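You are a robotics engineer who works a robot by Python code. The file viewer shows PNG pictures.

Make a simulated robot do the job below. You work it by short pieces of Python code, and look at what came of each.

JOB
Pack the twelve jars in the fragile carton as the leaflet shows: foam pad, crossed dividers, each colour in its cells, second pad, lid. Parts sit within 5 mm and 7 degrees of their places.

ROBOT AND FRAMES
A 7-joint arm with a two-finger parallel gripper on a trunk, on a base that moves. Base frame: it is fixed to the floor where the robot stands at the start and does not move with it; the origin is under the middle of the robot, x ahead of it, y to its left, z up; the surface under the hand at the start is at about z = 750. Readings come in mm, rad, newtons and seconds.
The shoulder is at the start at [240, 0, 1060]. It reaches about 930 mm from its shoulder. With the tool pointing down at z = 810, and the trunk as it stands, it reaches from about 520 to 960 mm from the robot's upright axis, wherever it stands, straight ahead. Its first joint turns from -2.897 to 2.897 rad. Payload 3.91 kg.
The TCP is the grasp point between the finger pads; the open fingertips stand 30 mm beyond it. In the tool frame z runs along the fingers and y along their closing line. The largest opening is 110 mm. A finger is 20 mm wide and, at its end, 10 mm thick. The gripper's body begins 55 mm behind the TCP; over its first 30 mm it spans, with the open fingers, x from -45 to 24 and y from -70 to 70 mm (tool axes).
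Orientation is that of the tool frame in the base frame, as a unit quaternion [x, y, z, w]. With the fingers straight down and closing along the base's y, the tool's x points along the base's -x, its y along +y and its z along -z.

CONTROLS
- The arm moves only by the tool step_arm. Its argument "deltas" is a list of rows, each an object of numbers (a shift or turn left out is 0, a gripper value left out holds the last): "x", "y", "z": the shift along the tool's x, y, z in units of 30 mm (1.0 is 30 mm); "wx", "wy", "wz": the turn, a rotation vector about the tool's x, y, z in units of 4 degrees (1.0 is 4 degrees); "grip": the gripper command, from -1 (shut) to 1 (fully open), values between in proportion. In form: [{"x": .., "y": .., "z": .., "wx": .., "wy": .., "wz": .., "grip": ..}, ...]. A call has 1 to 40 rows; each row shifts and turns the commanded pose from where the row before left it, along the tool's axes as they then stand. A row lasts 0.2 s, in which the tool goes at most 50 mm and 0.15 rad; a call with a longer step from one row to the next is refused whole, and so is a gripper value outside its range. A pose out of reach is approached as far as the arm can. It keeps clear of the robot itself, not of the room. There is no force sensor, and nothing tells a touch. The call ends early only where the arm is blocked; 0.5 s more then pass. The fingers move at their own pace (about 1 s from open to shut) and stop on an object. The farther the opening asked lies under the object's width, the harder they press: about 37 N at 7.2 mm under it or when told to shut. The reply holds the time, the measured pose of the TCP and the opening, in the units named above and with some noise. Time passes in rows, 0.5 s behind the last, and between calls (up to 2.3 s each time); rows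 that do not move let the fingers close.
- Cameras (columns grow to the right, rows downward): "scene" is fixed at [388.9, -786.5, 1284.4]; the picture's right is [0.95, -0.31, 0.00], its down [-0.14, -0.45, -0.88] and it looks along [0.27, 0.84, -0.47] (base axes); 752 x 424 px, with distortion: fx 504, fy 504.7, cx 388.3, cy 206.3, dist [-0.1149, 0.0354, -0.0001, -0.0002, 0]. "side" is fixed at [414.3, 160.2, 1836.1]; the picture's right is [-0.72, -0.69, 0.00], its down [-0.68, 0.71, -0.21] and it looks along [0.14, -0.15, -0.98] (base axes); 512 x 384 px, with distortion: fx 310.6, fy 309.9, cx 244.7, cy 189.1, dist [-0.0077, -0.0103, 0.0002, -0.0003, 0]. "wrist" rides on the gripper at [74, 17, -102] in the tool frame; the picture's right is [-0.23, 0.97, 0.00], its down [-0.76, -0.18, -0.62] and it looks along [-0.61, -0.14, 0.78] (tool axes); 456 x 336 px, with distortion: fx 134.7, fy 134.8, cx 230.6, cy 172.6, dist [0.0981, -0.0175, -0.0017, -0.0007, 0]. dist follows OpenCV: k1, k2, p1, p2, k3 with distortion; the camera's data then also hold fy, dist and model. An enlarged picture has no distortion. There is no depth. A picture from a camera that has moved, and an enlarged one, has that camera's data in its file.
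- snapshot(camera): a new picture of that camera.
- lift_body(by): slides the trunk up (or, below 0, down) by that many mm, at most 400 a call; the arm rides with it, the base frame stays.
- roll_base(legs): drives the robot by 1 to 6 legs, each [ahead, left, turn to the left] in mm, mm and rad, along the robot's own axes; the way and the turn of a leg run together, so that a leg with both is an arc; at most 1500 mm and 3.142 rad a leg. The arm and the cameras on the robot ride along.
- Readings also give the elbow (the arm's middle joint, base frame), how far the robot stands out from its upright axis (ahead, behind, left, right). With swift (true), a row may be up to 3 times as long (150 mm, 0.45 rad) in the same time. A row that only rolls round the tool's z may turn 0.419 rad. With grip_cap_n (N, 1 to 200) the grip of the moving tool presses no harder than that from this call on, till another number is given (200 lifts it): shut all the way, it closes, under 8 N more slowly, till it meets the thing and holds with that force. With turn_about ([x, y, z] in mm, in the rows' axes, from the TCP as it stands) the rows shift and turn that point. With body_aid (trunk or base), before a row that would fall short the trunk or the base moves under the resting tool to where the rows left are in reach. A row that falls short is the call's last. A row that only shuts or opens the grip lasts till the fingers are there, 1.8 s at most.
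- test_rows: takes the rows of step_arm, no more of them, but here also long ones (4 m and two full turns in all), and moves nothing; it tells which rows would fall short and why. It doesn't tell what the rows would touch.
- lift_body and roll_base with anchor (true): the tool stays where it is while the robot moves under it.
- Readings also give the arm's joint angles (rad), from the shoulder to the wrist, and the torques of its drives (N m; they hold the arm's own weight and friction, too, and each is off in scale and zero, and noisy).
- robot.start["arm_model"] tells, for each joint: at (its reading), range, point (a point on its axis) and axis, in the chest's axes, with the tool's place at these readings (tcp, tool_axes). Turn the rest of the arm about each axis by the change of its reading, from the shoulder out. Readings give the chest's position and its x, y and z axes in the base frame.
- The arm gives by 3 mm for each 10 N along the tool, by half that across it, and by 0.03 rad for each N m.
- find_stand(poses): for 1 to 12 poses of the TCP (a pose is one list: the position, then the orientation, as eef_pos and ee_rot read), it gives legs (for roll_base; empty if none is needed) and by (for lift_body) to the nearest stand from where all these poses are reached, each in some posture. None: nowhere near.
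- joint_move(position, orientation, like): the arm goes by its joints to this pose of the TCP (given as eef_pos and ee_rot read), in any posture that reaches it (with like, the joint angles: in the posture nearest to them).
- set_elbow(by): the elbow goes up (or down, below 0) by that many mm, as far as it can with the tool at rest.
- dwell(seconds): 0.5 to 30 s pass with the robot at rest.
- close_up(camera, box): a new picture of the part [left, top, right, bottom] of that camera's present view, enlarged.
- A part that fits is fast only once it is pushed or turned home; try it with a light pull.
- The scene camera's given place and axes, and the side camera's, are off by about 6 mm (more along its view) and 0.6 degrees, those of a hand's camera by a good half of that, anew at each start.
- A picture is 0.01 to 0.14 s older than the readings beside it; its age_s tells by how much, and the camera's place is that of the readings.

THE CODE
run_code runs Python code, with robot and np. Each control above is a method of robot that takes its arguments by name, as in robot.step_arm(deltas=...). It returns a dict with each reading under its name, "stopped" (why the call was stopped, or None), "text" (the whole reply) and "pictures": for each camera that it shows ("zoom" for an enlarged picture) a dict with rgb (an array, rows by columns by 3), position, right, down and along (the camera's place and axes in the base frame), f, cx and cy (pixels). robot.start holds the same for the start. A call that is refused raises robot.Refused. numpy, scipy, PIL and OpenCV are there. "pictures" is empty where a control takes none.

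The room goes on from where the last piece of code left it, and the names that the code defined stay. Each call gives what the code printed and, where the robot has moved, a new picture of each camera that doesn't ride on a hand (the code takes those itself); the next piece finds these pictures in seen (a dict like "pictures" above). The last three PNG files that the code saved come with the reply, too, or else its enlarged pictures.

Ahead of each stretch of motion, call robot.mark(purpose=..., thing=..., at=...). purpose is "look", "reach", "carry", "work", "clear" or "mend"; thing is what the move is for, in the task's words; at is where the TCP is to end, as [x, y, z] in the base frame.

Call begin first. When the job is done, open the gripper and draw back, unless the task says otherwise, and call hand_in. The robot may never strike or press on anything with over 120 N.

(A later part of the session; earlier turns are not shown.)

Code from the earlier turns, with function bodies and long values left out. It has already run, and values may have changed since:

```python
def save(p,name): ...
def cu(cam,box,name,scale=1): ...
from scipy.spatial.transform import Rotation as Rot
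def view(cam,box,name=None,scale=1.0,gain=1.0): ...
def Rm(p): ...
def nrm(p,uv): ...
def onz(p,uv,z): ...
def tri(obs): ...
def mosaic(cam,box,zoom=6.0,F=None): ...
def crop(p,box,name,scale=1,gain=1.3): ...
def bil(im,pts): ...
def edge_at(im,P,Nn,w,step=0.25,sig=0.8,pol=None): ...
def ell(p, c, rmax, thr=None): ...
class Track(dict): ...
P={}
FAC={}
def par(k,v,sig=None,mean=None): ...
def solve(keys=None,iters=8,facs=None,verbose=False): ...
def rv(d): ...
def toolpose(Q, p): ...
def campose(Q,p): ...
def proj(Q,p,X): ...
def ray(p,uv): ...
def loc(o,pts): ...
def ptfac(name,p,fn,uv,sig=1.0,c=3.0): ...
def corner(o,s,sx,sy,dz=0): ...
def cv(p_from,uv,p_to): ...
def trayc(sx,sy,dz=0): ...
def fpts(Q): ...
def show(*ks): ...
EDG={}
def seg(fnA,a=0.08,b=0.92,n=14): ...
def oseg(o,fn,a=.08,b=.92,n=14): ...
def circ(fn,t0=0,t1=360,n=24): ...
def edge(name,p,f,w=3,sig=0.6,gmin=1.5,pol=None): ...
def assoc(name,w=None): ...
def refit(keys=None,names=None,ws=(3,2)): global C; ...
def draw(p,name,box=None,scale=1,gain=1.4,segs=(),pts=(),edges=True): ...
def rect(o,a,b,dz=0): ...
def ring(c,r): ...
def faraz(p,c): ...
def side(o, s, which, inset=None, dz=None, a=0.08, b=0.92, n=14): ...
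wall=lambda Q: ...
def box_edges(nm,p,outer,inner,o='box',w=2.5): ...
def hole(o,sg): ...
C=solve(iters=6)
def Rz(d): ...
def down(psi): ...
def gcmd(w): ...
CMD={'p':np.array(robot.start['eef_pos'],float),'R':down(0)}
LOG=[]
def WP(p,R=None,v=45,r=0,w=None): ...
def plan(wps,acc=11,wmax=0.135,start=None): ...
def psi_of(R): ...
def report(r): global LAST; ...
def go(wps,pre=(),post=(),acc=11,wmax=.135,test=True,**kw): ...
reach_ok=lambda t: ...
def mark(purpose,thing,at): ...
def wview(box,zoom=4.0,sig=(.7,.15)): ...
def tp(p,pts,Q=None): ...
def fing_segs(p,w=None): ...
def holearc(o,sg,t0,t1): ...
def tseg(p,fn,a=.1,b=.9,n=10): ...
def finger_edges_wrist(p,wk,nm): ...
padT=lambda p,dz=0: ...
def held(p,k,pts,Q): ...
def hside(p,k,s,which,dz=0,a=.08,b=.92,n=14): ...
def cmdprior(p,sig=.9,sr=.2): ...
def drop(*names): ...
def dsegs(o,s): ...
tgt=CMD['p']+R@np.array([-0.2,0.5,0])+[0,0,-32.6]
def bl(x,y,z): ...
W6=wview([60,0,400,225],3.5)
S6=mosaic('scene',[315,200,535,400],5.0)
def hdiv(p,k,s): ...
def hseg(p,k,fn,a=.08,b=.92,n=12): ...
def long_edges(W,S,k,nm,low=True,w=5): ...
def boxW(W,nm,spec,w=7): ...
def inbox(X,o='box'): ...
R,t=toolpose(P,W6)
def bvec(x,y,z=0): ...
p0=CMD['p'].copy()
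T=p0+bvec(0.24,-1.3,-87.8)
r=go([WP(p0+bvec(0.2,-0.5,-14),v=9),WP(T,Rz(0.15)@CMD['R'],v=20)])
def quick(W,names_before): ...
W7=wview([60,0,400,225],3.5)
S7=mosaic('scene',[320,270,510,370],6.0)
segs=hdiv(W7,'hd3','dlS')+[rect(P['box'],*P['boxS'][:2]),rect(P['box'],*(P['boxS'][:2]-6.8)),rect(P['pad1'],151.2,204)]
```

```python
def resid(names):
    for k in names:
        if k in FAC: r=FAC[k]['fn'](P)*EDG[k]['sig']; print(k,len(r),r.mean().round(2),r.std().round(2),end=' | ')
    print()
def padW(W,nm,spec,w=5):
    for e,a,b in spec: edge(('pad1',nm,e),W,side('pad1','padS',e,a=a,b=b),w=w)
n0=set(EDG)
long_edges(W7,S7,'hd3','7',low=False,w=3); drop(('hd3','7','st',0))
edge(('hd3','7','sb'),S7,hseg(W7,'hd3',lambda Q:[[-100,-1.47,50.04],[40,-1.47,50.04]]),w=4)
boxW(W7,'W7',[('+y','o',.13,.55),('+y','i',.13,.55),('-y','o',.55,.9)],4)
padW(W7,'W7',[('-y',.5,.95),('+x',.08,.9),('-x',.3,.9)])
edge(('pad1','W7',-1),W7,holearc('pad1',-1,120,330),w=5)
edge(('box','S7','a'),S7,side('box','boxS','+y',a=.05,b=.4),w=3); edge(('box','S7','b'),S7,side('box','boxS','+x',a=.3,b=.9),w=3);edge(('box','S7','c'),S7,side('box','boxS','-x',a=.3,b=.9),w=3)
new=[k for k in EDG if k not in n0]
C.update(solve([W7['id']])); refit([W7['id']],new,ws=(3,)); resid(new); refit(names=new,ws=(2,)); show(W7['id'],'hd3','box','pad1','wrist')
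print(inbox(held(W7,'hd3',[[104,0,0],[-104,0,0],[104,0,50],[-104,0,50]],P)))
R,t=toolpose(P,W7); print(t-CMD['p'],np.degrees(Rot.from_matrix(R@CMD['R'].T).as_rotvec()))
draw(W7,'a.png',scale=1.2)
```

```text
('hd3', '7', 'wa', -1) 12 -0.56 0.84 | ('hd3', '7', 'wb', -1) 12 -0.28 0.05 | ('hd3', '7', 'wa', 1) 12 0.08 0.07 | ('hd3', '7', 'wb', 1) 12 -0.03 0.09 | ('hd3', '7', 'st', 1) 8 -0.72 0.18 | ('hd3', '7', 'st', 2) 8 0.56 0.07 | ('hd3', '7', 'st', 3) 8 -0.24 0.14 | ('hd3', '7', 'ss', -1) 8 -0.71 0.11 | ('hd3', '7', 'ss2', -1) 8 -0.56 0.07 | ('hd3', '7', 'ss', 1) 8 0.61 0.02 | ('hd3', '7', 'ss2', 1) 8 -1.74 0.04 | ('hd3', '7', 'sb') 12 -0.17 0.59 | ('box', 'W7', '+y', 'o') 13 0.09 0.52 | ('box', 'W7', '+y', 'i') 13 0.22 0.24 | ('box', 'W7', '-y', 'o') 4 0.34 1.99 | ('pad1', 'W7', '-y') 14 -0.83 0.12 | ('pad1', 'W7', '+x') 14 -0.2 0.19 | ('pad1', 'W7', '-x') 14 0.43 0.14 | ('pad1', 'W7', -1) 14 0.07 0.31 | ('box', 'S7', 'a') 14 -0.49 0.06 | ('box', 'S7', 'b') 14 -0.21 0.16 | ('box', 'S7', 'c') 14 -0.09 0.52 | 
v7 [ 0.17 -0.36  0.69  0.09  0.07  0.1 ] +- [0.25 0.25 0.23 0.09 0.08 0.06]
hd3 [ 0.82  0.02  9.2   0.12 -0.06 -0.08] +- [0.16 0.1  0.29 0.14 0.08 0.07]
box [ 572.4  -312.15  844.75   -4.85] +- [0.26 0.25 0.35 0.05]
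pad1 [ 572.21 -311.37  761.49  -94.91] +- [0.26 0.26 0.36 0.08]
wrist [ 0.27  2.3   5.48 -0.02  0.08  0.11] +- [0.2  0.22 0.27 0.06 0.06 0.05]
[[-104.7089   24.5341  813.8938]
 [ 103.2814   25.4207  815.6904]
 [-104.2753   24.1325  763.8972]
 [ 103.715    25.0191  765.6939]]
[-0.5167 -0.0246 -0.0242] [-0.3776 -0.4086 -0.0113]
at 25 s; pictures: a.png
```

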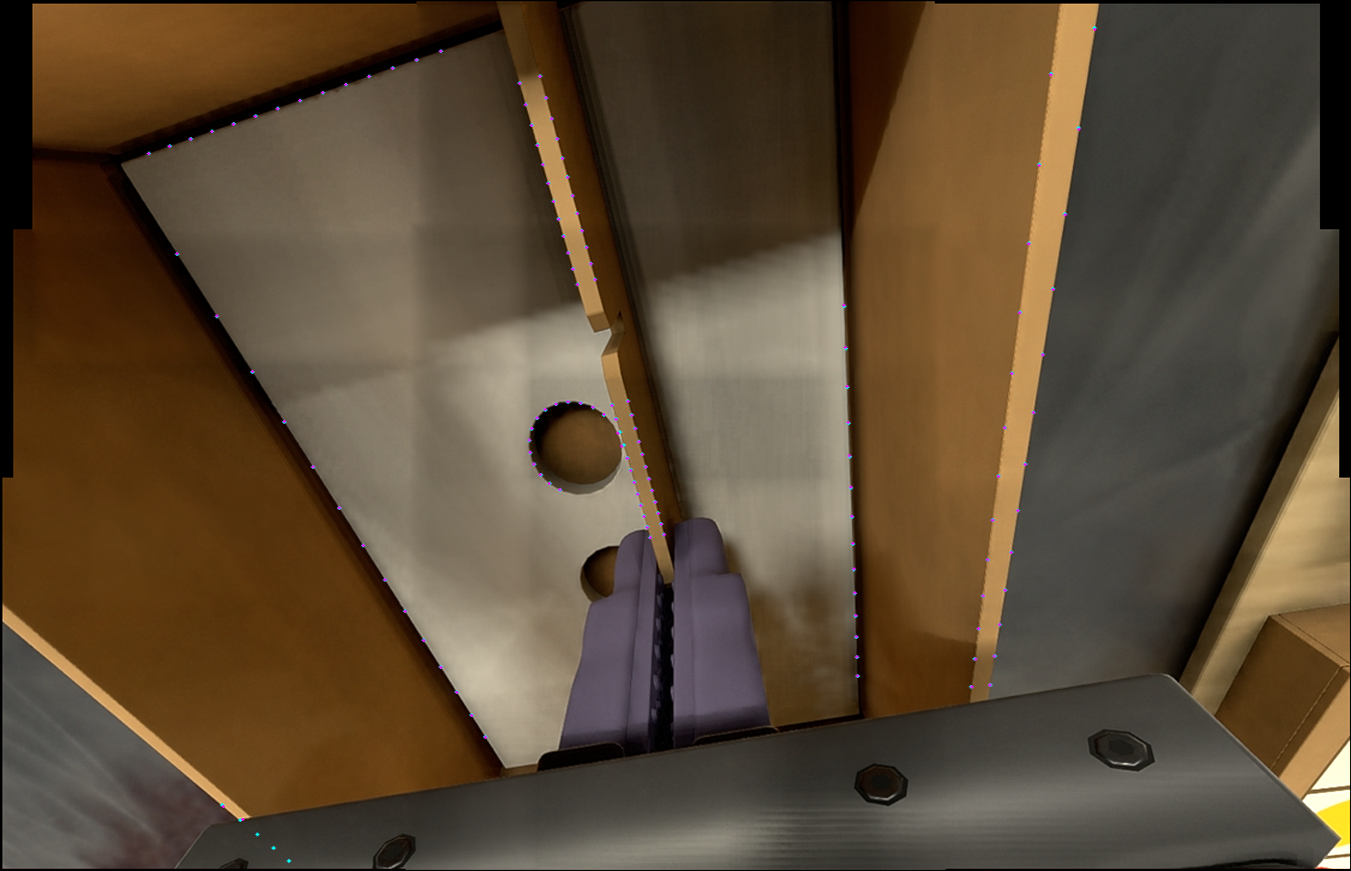

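```python
def heldpose(W,k):
    R,t=toolpose(P,W); e=P[k]; return R@rv(e[3:]),t+R@e[:3]
def correct(W,k,Rdes,pdes,gain=1.0):
    # new commanded pose that brings the held part's frame to (Rdes,pdes)
    Rh,ph=heldpose(W,k); dR=Rdes@Rh.T; R,t=toolpose(P,W)
    t2=pdes+dR@(t-ph); print('shift',(t2-t).round(2),'turn',np.degrees(Rot.from_matrix(dR).as_rotvec()).round(2))
    return CMD['p']+(t2-t),dR@CMD['R']
drop(('box','W7','-y','o'))
T,RT=correct(W7,'hd3',down(P['box'][3]),bl(0,26.5,P['pad1'][2]+50+0.4))
mark('carry','long divider',T)
r=go([WP(T,RT,v=2)])
def meas_long(k,nm,row):
    W=wview([60,0,400,225],3.5); cmdprior(W); S=mosaic('scene',[320,270,515,375],6.0); n0=set(EDG)
    long_edges(W,S,k,nm,low=False,w=3); drop((k,nm,'st',0),(k,nm,'ss2',1))
    if row>0:
        edge((k,nm,'sb'),S,hseg(W,k,lambda Q:[[-100,-1.47,50.04],[40,-1.47,50.04]]),w=4)
        boxW(W,nm,[('+y','o',.13,.55),('+y','i',.13,.55)],4); padW(W,nm,[('-y',.5,.95),('+x',.08,.9),('-x',.3,.9)]); edge(('pad1',nm,-1),W,holearc('pad1',-1,120,330),w=5)
    new=[e for e in EDG if e not in n0]
    C.update(solve([W['id']])); refit([W['id']],new,ws=(3,)); refit([W['id'],k],new,ws=(2,)); resid(new)
    print(inbox(held(W,k,[[104,0,0],[-104,0,0],[104,0,50],[-104,0,50]],P)))
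    R,t=toolpose(P,W); print(t-CMD['p'],np.degrees(Rot.from_matrix(R@CMD['R'].T).as_rotvec())); return W,S
W8,S8=meas_long('hd3','8',1)
draw(W8,'a.png',scale=1.0); draw(S8,'b.png',scale=1.0,gain=1.6)
```

```text
shift [ 0.91  1.37 -2.91] turn [ 0.5   0.46 -0.24]
2 rows
t 25.8 pos [574.7, -286.3, 821.6] err [-1.3 -0.5  0.5] rot err [ 0.08 -0.13 -0.24] w 2.3 stopped None
  q [1.717, 1.487, -1.613, 2.014, -1.655, 1.574, -2.756] tau [0.1, 14.25, 8.13, 0.91, -0.06, -0.02, -0.02] elbow [220.3, -358.5, 1031.3] chest [140.0, 0.1, 1062.5]
('hd3', '8', 'wa', -1) 12 -0.14 0.1 | ('hd3', '8', 'wb', -1) 12 -0.26 0.04 | ('hd3', '8', 'wa', 1) 12 0.11 0.06 | ('hd3', '8', 'wb', 1) 12 -0.04 0.05 | ('hd3', '8', 'st', 1) 8 -0.18 0.09 | ('hd3', '8', 'st', 2) 8 -0.11 0.04 | ('hd3', '8', 'st', 3) 8 -0.19 0.04 | ('hd3', '8', 'ss', -1) 8 -0.45 0.11 | ('hd3', '8', 'ss2', -1) 8 0.19 0.1 | ('hd3', '8', 'ss', 1) 8 0.8 0.02 | ('hd3', '8', 'sb') 12 0.01 0.08 | ('box', '8', '+y', 'o') 12 0.28 0.15 | ('box', '8', '+y', 'i') 13 -0.1 0.51 | ('pad1', '8', '-y') 14 3.86 0.13 | ('pad1', '8', '+x') 14 -0.4 0.16 | ('pad1', '8', '-x') 14 0.43 0.29 | ('pad1', '8', -1) 14 -0.38 0.5 | 
[[-103.6808   27.6625  811.6567]
 [ 104.3179   26.9295  811.5322]
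 [-103.7108   27.642   761.6567]
 [ 104.2879   26.909   761.5322]]
[-0.1014  0.765  -0.3216] [-0.4203 -0.355  -0.2053]
at 26 s; pictures: scene, side, a.png, b.png
```

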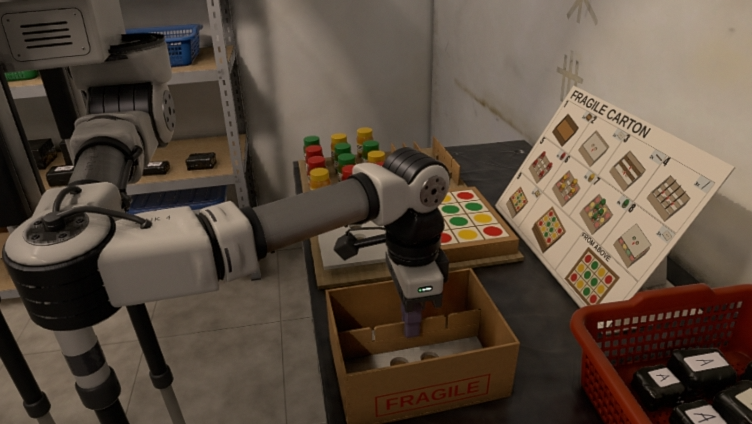

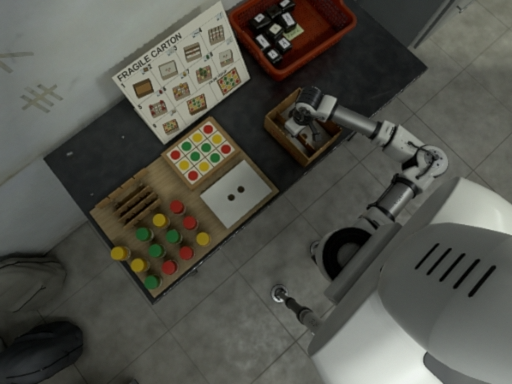

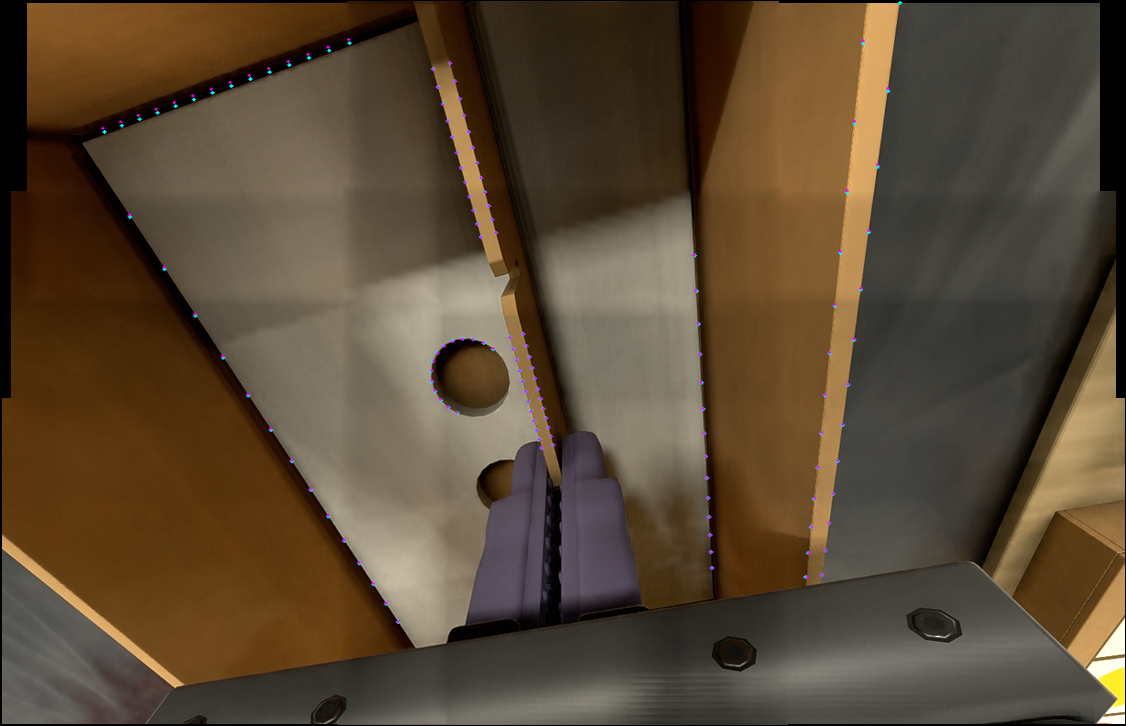

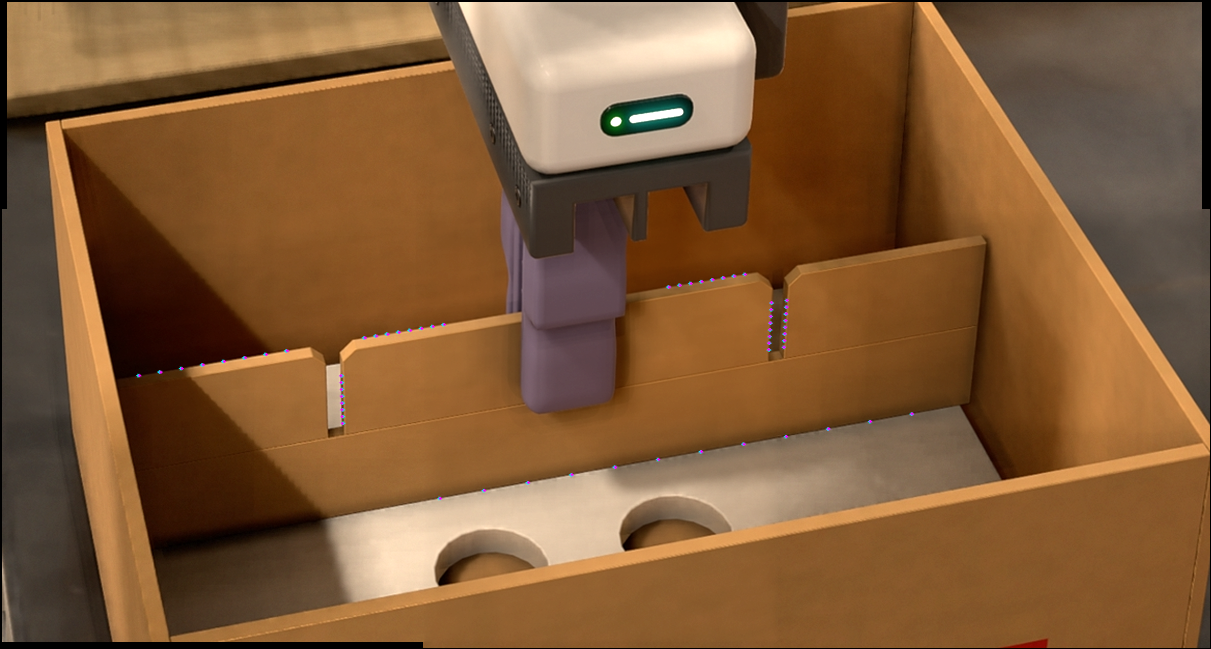

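```python
drop(('pad1','8','-y'))
p0=CMD['p'].copy(); x,y,z,yaw=P['d4']
mark('clear','long divider',p0+[0,0,70])
r=go([WP(p0+[0,0,28],v=10,w=20),WP(p0+[0,0,80],v=30)][:0],post=[{'grip':gcmd(9)},{}])
S9=view('scene',[330,290,500,385],'a.png',1.6,1.6); w=view('wrist',[160,60,300,200],'b.png',2.2,1.5)
```

```text
2 rows
t 26.8 pos [576.2, -285.3, 820.4] err [ 0.2  0.5 -0.7] rot err [-0.03 -0.13 -0.12] w 11.4 stopped None
  q [1.719, 1.485, -1.613, 2.014, -1.656, 1.571, -2.756] tau [-0.18, 14.45, 8.74, 0.87, -0.04, -0.02, 0.02] elbow [221.2, -362.2, 1030.5] chest [140.2, 0.0, 1062.4]
at 27 s; pictures: scene, side, a.png, b.png
```

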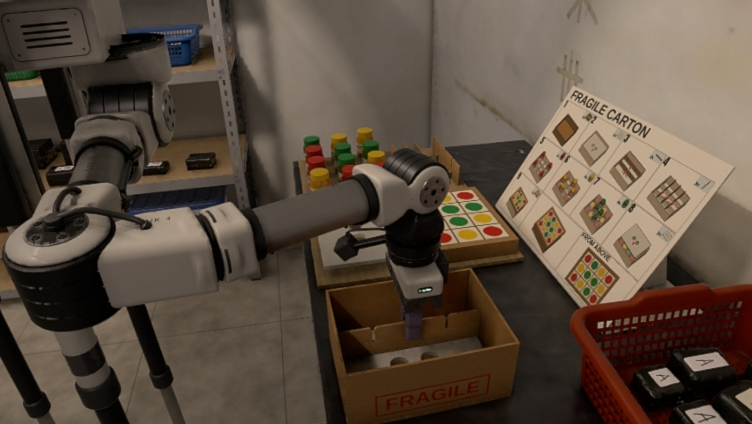

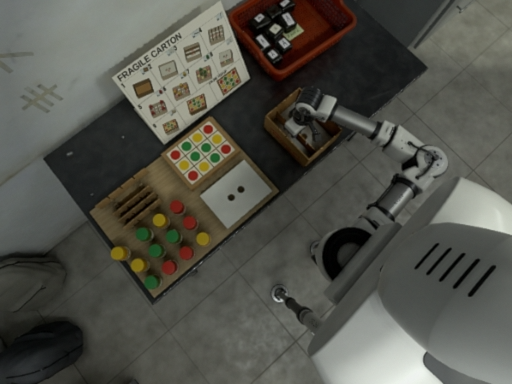

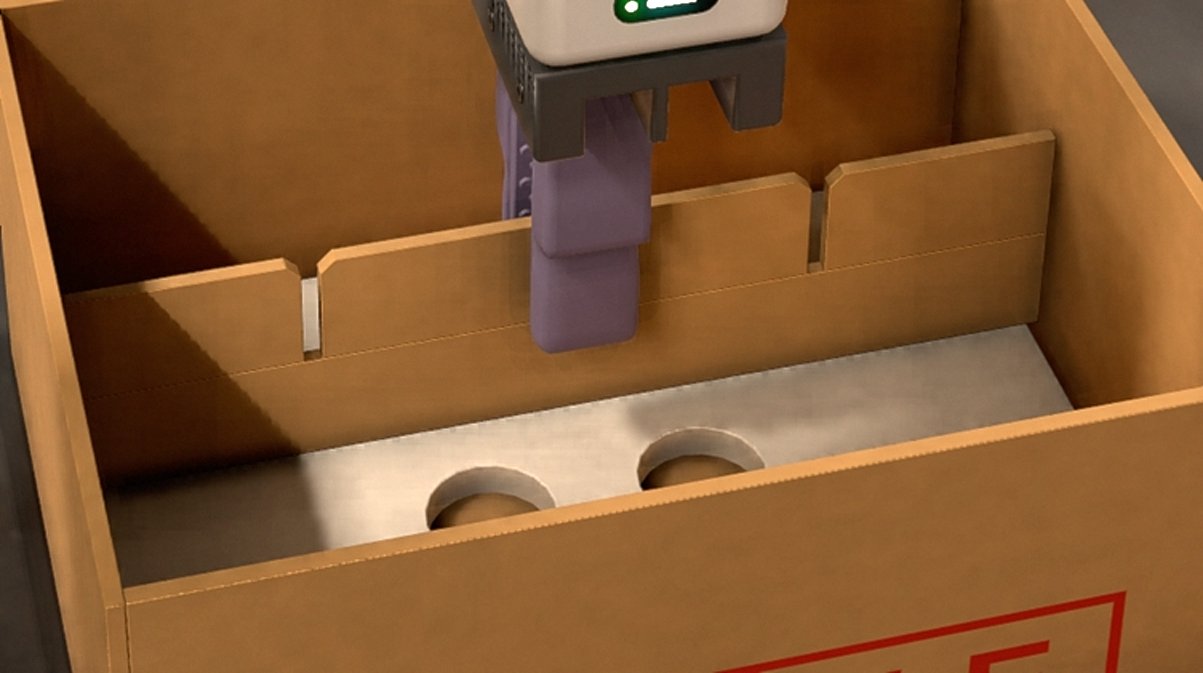

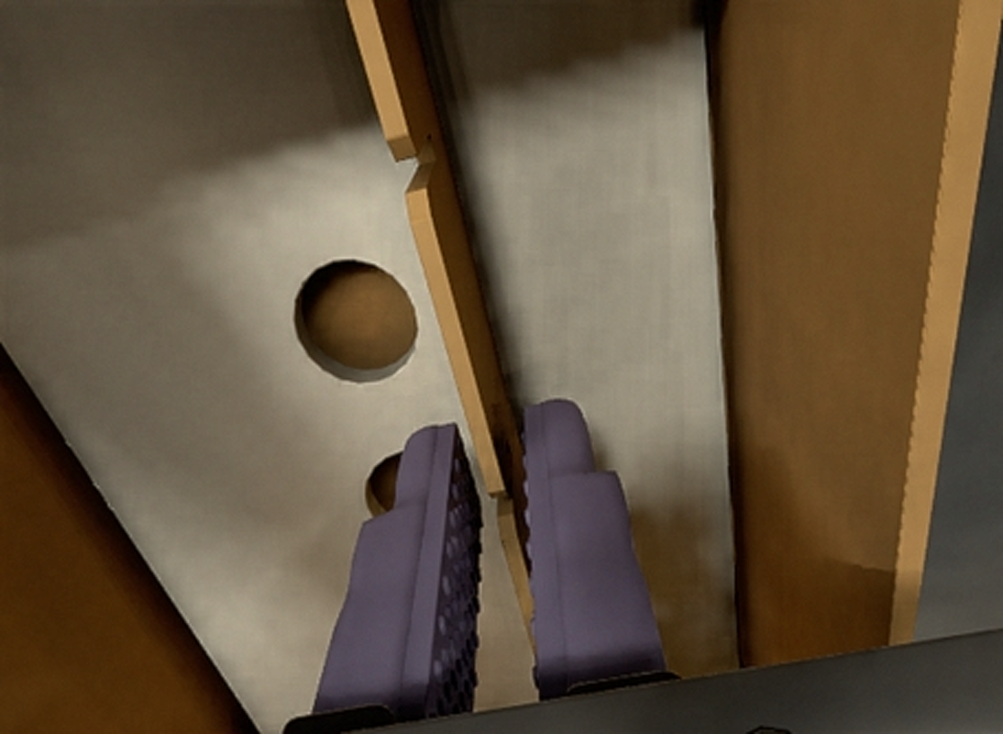

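```python
g3=[c for c,r_ in LOG if abs(c['p'][0]-849)<3][-1]; off=g3['p']-P['d3'][:3]; print(off)
p0=CMD['p'].copy(); G=P['d4'][:3]+off+down(-95.8)@np.array([0.6,0,0])
mark('clear','long divider',p0+[0,0,80])
mark('reach','long divider',G)
r=go([WP(p0+[0,0,26],CMD['R'],v=12,w=20),WP(p0+[0,0,100],r=40),WP(G+[0,0,85],r=45),WP(G+[0,0,30],P['d4'][3]-90,v=25),WP(G,v=12)])
S10=view('scene',[375,110,500,181],'a.png',1.6,1.7); w=view('wrist',[150,70,320,200],'b.png',2.2,1.3)
D10=view('side',[255,85,350,170],'c.png',2.0,1.4)
```

```text
[ 0.7977 -0.4799  9.6861]
25 rows
t 32.2 pos [879.7, 283.3, 818.2] err [0.2 1.7 0.1] rot err [ 0.02  0.32 -0.06] w 20.4 stopped None
  q [-0.072, 1.55, -1.672, 0.688, -1.503, 1.494, -0.71] tau [0.28, 23.14, 5.37, -0.27, -0.11, -0.15, 0.05] elbow [597.0, 59.9, 1048.6] chest [139.5, -1.1, 1060.1]
at 32 s; pictures: scene, side, a.png, b.png, c.png
```

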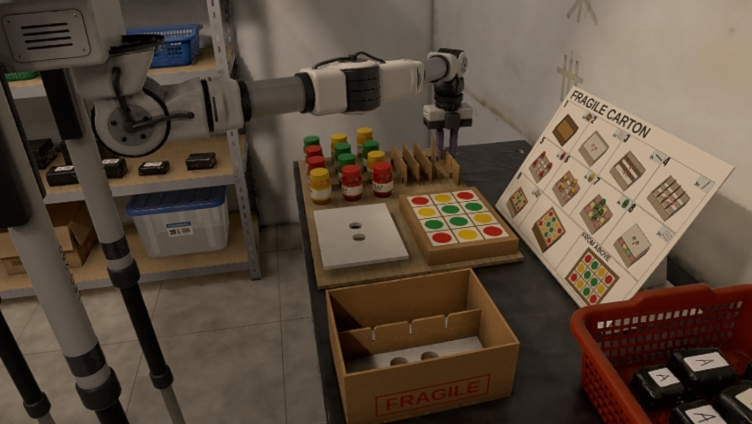

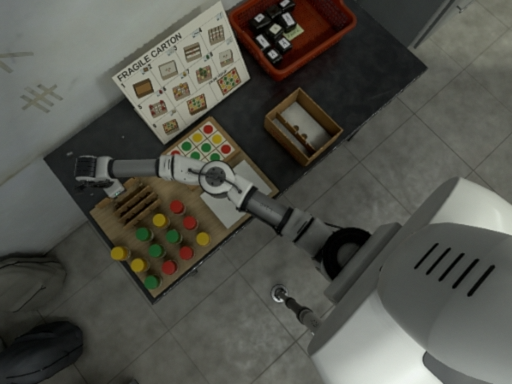

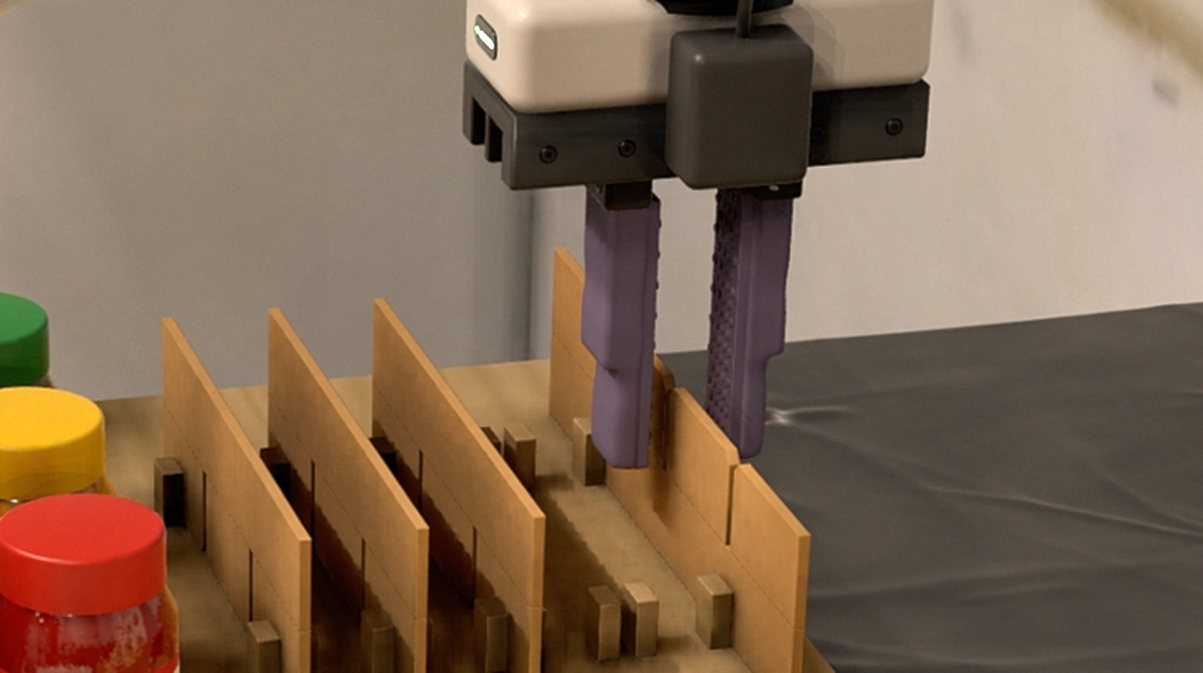

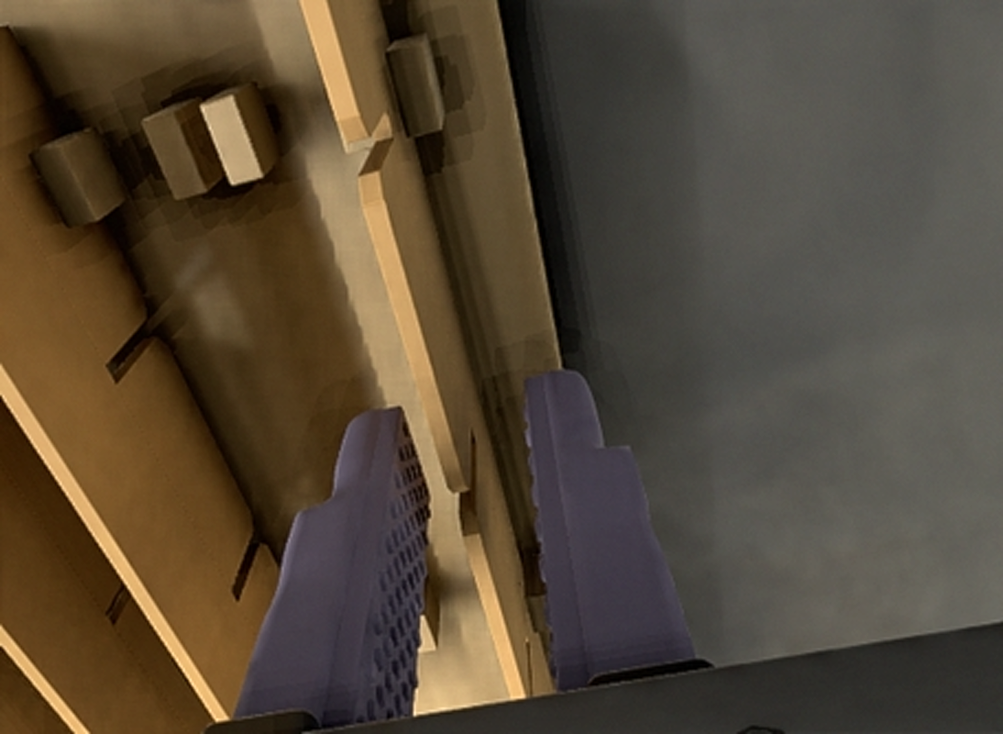

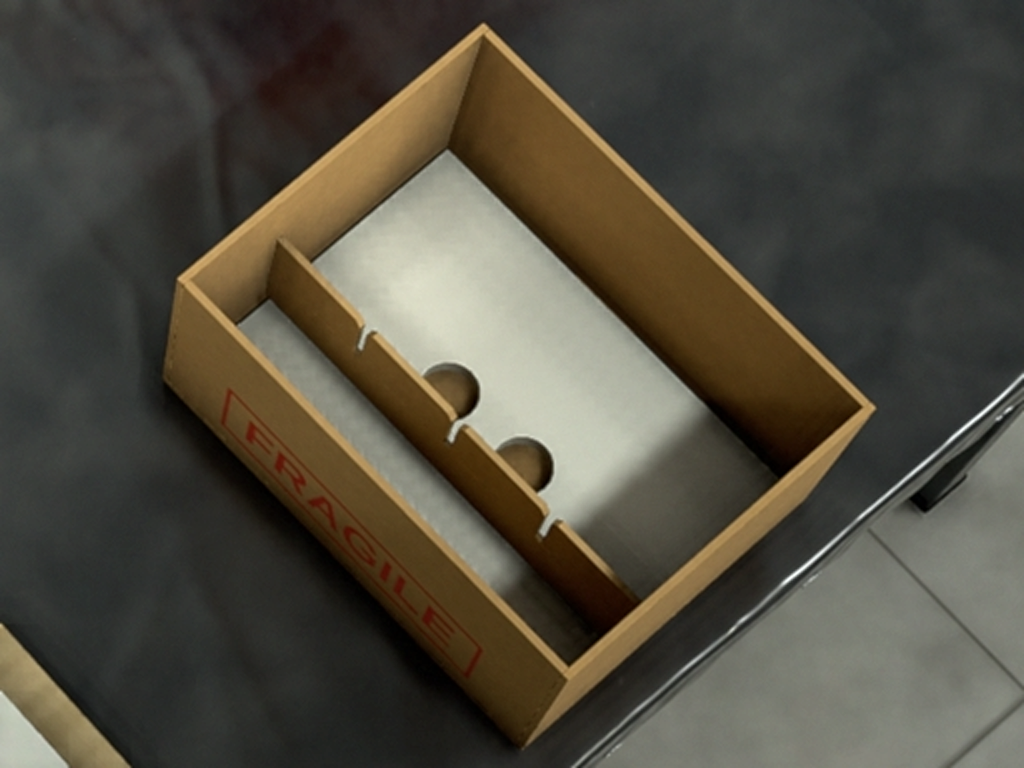

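```python
S10b=mosaic('scene',[320,270,515,375],6.0)
par('L1',[*bl(0.3,27.2,811.5),P['box'][3]-90-0.2]); 
FAC['L1z']=dict(fn=lambda Q:np.array([Q['L1'][2]-Q['dlS'][2]-Q['pad1'][2]])/0.1,c=0)
def stand_edges(o,S,D,nm,full=True):
    # local frame: y along the length (world +x), local -x = far side (+y world)
    t=lambda Q:Q['dlS'][0]/2
    for j,(a,b) in enumerate([(60,100),(7,46),(-46,-7),(-95,-60)]):
        if S is not None: edge((o,nm,'st',j),S,oseg(o,lambda Q,a=a,b=b:[[-t(Q),a,0],[-t(Q),b,0]],n=8),w=2.5)
    if S is not None:
        for s in(-1,0,1):
            edge((o,nm,'ss',s),S,oseg(o,lambda Q,s=s:[[t(Q),s*53+Q['slot'][1]/2,-6],[t(Q),s*53+Q['slot'][1]/2,-23 if full else -14]],n=6),w=3)
        if full: edge((o,nm,'sb'),S,oseg(o,lambda Q:[[t(Q),-40,-Q['dlS'][2]],[t(Q),100,-Q['dlS'][2]]]),w=3)
stand_edges('L1',S10b,None,'10'); refit(['L1'],[k for k in EDG if k[0]=='L1']); print('L1',inbox(loc(P['L1'],[[0,-104,0],[0,104,0]])))
mark('reach','long divider',CMD['p'])
r=go([],post=[{'grip':-1}]); assert 0.2<r['gripper_width']<4.5
p0=CMD['p'].copy(); T=bl(0,-26.5,P['box'][2]+59+8)
mark('carry','long divider',bl(0,-26.5,820.7))
r=go([WP(p0+[0,0,30],CMD['R'],v=16),WP(p0+[0,0,120],r=50),WP(T+[0,0,28],r=24),WP(T,P['box'][3],v=20)])
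W11=wview([60,0,400,225],3.5); cmdprior(W11)
S11=mosaic('scene',[315,235,535,400],5.0)
par('hd4',[0,0,9.2,0,0,0],[1.5,.3,1.5,.3,1,.3])
segs=hdiv(W11,'hd4','dlS')+[rect(P['box'],*P['boxS'][:2]),rect(P['box'],*(P['boxS'][:2]-6.8)),rect(P['L1'],3,208)]
draw(W11,'a.png',segs=segs,scale=1.2); draw(S11,'b.png',segs=segs[:1],scale=1.0,gain=1.6)
```

```text
L1 [[-104.1353   27.8985  811.3541]
 [ 103.8643   27.4659  811.3541]]
1 rows
t 33.7 pos [879.8, 282.9, 817.0] err [ 0.3  1.3 -1.1] rot err [-0.07  0.25 -0.06] w 2.4 stopped None
  q [-0.07, 1.55, -1.672, 0.696, -1.504, 1.492, -0.703] tau [1.26, 24.25, 5.34, -1.28, -0.68, -0.51, 0.0] elbow [596.3, 60.9, 1048.9] chest [139.4, -1.1, 1060.2]
23 rows
t 38.6 pos [570.6, -337.8, 911.5] err [ 0.4  0.8 -0.2] rot err [ 0.01  0.23 -0.19] w 2.4 stopped None
  q [1.738, 1.569, -1.421, 1.897, -1.524, 1.717, -2.89] tau [-0.74, 15.06, 8.58, -0.29, -0.13, -0.09, 0.03] elbow [214.9, -359.7, 1064.2] chest [139.8, -0.7, 1059.3]
at 39 s; pictures: scene, side, a.png, b.png
```

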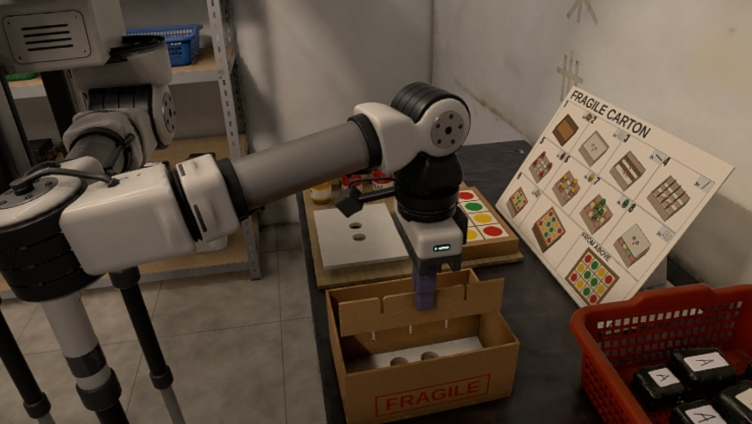

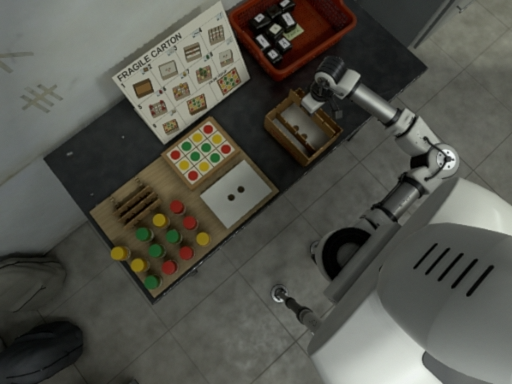

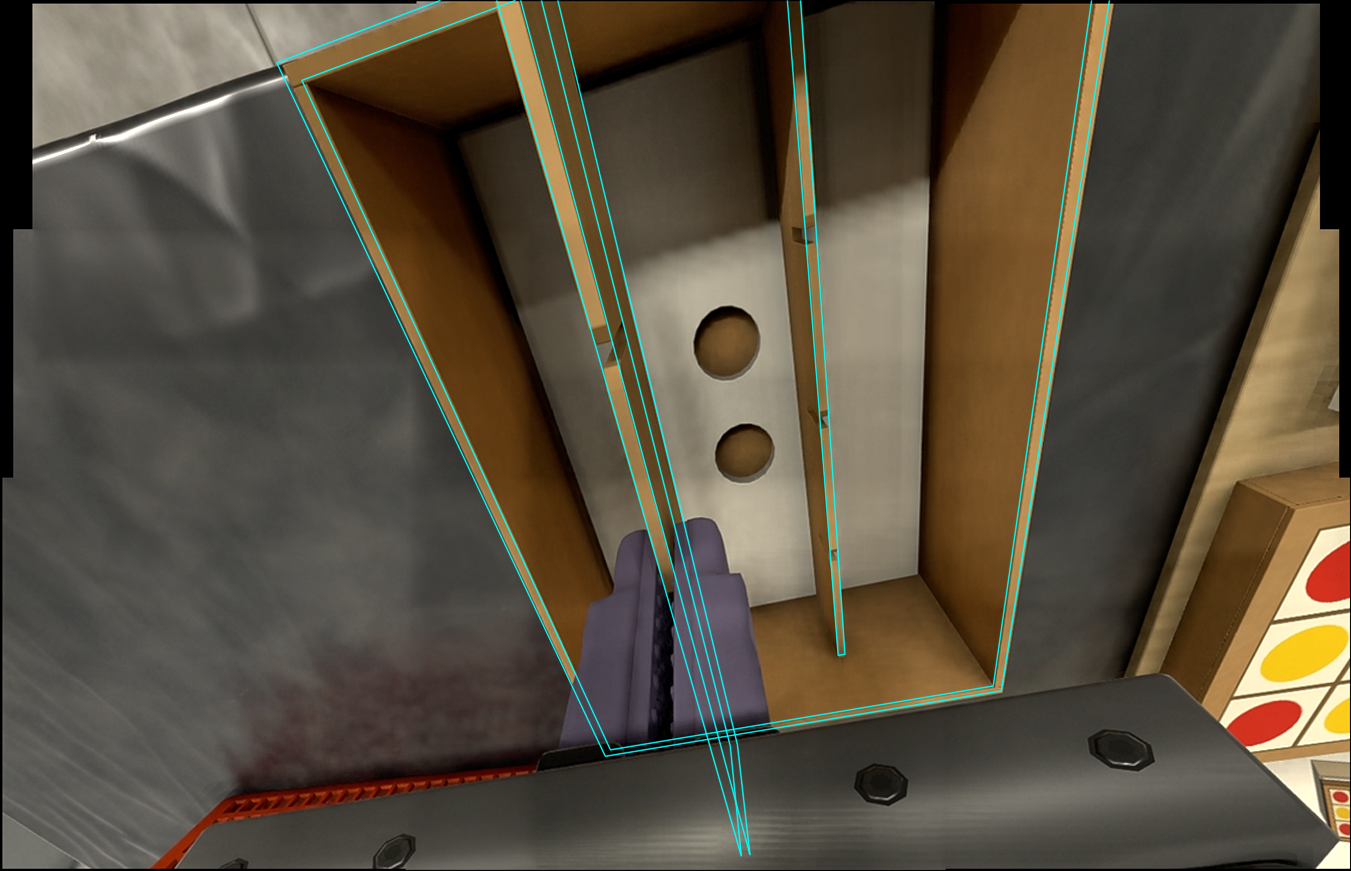

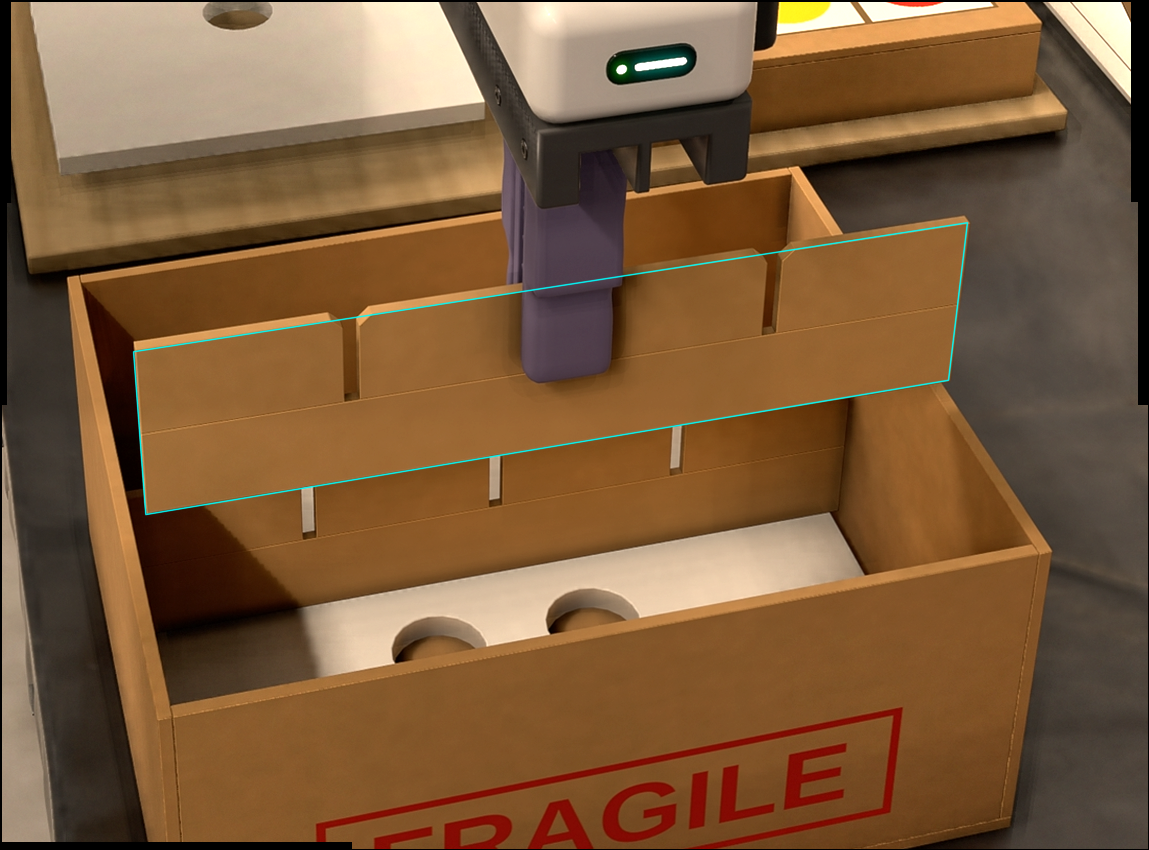

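```python
n0=set(EDG)
long_edges(W11,S11,'hd4','11',w=3)
boxW(W11,'W11',[('-x','o',.03,.2),('-y','o',.05,.6),('+y','o',.1,.9)],5); 
def standW(o,W,nm,spans,w=3):
    for j,(a,b) in enumerate(spans):
        for s in(-1,1): edge((o,nm,j,s),W,oseg(o,lambda Q,a=a,b=b,s=s:[[s*Q['dlS'][0]/2,a,0],[s*Q['dlS'][0]/2,b,0]],n=8),w=w)
padW(W11,'W11',[('-x',.4,.95)],4); edge(('pad1','W11',-1),W11,hole('pad1',-1),w=4)
new=[e for e in EDG if e not in n0]; C.update(solve([W11['id'],'hd4']))
boxW(W11,'W11',[('-x','i',.03,.2),('-y','i',.05,.6),('+y','i',.1,.9),('+x','i',.55,.97)],2)
for j,(a,b) in enumerate([(-46,-7),(7,46),(60,100)]): edge(('L1','W11',j),W11,oseg('L1',lambda Q,a=a,b=b:[[-Q['dlS'][0]/2,a,0],[-Q['dlS'][0]/2,b,0]],n=8),w=3)
new=[e for e in EDG if e not in n0]; refit([W11['id'],'hd4'],new); refit(names=new,ws=(2,)); resid(new); show('hd4','box','pad1','L1')
print(inbox(held(W11,'hd4',[[104,0,0],[-104,0,0],[104,0,50],[-104,0,50]],P))); print('L1',inbox(loc(P['L1'],[[0,-104,0],[0,104,0]])))
R,t=toolpose(P,W11); print(t-CMD['p'],np.degrees(Rot.from_matrix(R@CMD['R'].T).as_rotvec()))
```

```text
('hd4', '11', 'wa', -1) 12 0.15 0.13 | ('hd4', '11', 'wb', -1) 12 -0.08 0.09 | ('hd4', '11', 'wa', 1) 12 -0.02 0.06 | ('hd4', '11', 'wb', 1) 12 0.01 0.02 | ('hd4', '11', 'st', 0) 8 0.05 0.04 | ('hd4', '11', 'st', 1) 8 -0.03 0.02 | ('hd4', '11', 'st', 2) 8 -0.04 0.04 | ('hd4', '11', 'st', 3) 8 -0.03 0.03 | ('hd4', '11', 'sl') 6 0.05 0.04 | ('hd4', '11', 'sr') 12 -0.11 0.06 | ('hd4', '11', 'sb') 12 0.0 0.4 | ('hd4', '11', 'ss', -1) 8 -0.02 0.05 | ('hd4', '11', 'ss2', -1) 8 0.14 0.04 | ('hd4', '11', 'ss', 1) 8 -0.03 0.76 | ('hd4', '11', 'ss2', 1) 8 0.14 0.06 | ('box', 'W11', '-x', 'o') 14 0.2 0.07 | ('box', 'W11', '-y', 'o') 14 -0.06 0.07 | ('box', 'W11', '+y', 'o') 13 -0.12 0.05 | ('pad1',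 'W11', '-x') 14 -0.08 0.11 | ('pad1', 'W11', -1) 16 -0.05 0.28 | ('box', 'W11', '-x', 'i') 14 -0.25 0.11 | ('box', 'W11', '-y', 'i') 14 0.05 0.04 | ('box', 'W11', '+y', 'i') 13 -0.06 0.1 | ('box', 'W11', '+x', 'i') 14 -0.15 0.08 | ('L1', 'W11', 0) 8 0.1 0.13 | ('L1', 'W11', 1) 8 0.03 0.14 | ('L1', 'W11', 2) 8 0.24 0.04 | 
hd4 [-1.07  0.04  8.5  -0.12  0.3  -0.06] +- [0.16 0.1  0.31 0.14 0.09 0.07]
box [ 572.34 -312.47  844.6    -4.85] +- [0.22 0.2  0.33 0.04]
pad1 [ 572.2  -311.72  761.33  -94.91] +- [0.22 0.22 0.33 0.07]
L1 [ 574.36 -285.22  811.51  -94.97] +- [0.22 0.21 0.33 0.05]
[[-101.6721  -24.628   903.7703]
 [ 106.3234  -25.5476  902.7638]
 [-101.9137  -24.5427  853.7709]
 [ 106.0818  -25.4622  852.7645]]
L1 [[-104.2919   27.5445  811.5096]
 [ 103.7076   27.0933  811.5096]]
[1.3148 0.9484 0.0204] [-0.025  -0.02   -0.3106]
at 39 s; pictures: none, as the robot has not moved
```

```python
p0=CMD['p'].copy(); zend=P['pad1'][2]+50+8.5+2.0
mark('carry','long divider',bl(-1.2,-26.1,zend-2))
RT=rv([0.4,0.1,0])@down(P['box'][3]-0.05)
r=go([WP(bl(-1.5,-26.3,p0[2]-4),v=3),WP(bl(-1.5,-26.3,p0[2]-14),v=8),WP(bl(-1.2,-26.1,zend),RT,v=20)],post=[{}])
def meas_long2(k,nm):
    W=wview([60,0,400,225],3.5); cmdprior(W); S=mosaic('scene',[320,290,520,385],6.0); n0=set(EDG)
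    long_edges(W,S,k,nm,low=False,w=3); drop((k,nm,'st',0),(k,nm,'ss2',1),(k,nm,'ss',1),(k,nm,'ss',-1),(k,nm,'ss2',-1))
    for s in(-1,1): edge((k,nm,'ss',s),S,hseg(W,k,lambda Q,s=s:[[s*Q['slot'][0]-Q['slot'][1]/2,-1.47,5],[s*Q['slot'][0]-Q['slot'][1]/2,-1.47,14]],n=6),w=3)
    boxW(W,nm,[('+y','o',.25,.6),('+y','i',.25,.6),('-y','o',.3,.7)],5); padW(W,nm,[('-x',.5,.9)]); edge(('pad1',nm,-1),W,hole('pad1',-1),w=4)
    for j,(a,b) in enumerate([(-46,-7),(7,46)]): edge(('L1',nm,j),W,oseg('L1',lambda Q,a=a,b=b:[[-Q['dlS'][0]/2,a,0],[-Q['dlS'][0]/2,b,0]],n=8),w=4)
    new=[e for e in EDG if e not in n0]
    C.update(solve([W['id']])); refit([W['id']],new,ws=(3,)); refit([W['id'],k],new,ws=(2,)); resid(new)
    print(inbox(held(W,k,[[104,0,0],[-104,0,0],[104,0,50],[-104,0,50]],P)))
    R,t=toolpose(P,W); print(t-CMD['p'],np.degrees(Rot.from_matrix(R@CMD['R'].T).as_rotvec())); return W,S
W12,S12=meas_long2('hd4','12')
draw(W12,'a.png',scale=1.0); draw(S12,'b.png',scale=1.0,gain=1.6)
```

```text
9 rows
t 40.6 pos [569.9, -339.7, 821.6] err [ 1.  -1.3 -0.2] rot err [ 0.06 -0.   -0.37] w 2.4 stopped None
  q [1.758, 1.438, -1.571, 1.902, -1.686, 1.613, -2.909] tau [0.07, 15.3, 8.99, 1.5, 0.09, -0.03, 0.0] elbow [206.6, -357.2, 1014.8] chest [140.2, 0.3, 1061.9]
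('hd4', '12', 'wa', -1) 12 0.28 0.17 | ('hd4', '12', 'wb', -1) 12 -0.25 0.04 | ('hd4', '12', 'wa', 1) 12 -0.02 0.05 | ('hd4', '12', 'wb', 1) 12 -0.06 0.05 | ('hd4', '12', 'st', 1) 8 -0.26 0.08 | ('hd4', '12', 'st', 2) 8 0.76 0.8 | ('hd4', '12', 'st', 3) 8 0.25 0.21 | ('hd4', '12', 'ss', -1) 6 -1.5 0.03 | ('hd4', '12', 'ss', 1) 6 0.26 0.03 | ('box', '12', '+y', 'o') 4 0.02 0.11 | ('box', '12', '+y', 'i') 5 -0.07 0.32 | ('box', '12', '-y', 'o') 10 0.18 0.12 | ('pad1', '12', '-x') 14 0.01 0.25 | ('pad1', '12', -1) 16 0.03 0.4 | ('L1', '12', 0) 8 0.01 0.37 | ('L1', '12', 1) 8 -0.26 0.36 | 
[[-103.4165  -25.7559  812.3469]
 [ 104.5812  -26.6947  812.0314]
 [-103.4907  -25.3914  762.3483]
 [ 104.507   -26.3302  762.0328]]
[ 0.6594 -0.2676 -1.1572] [-0.0901 -0.3273 -0.2804]
at 41 s; pictures: scene, side, a.png, b.png
```

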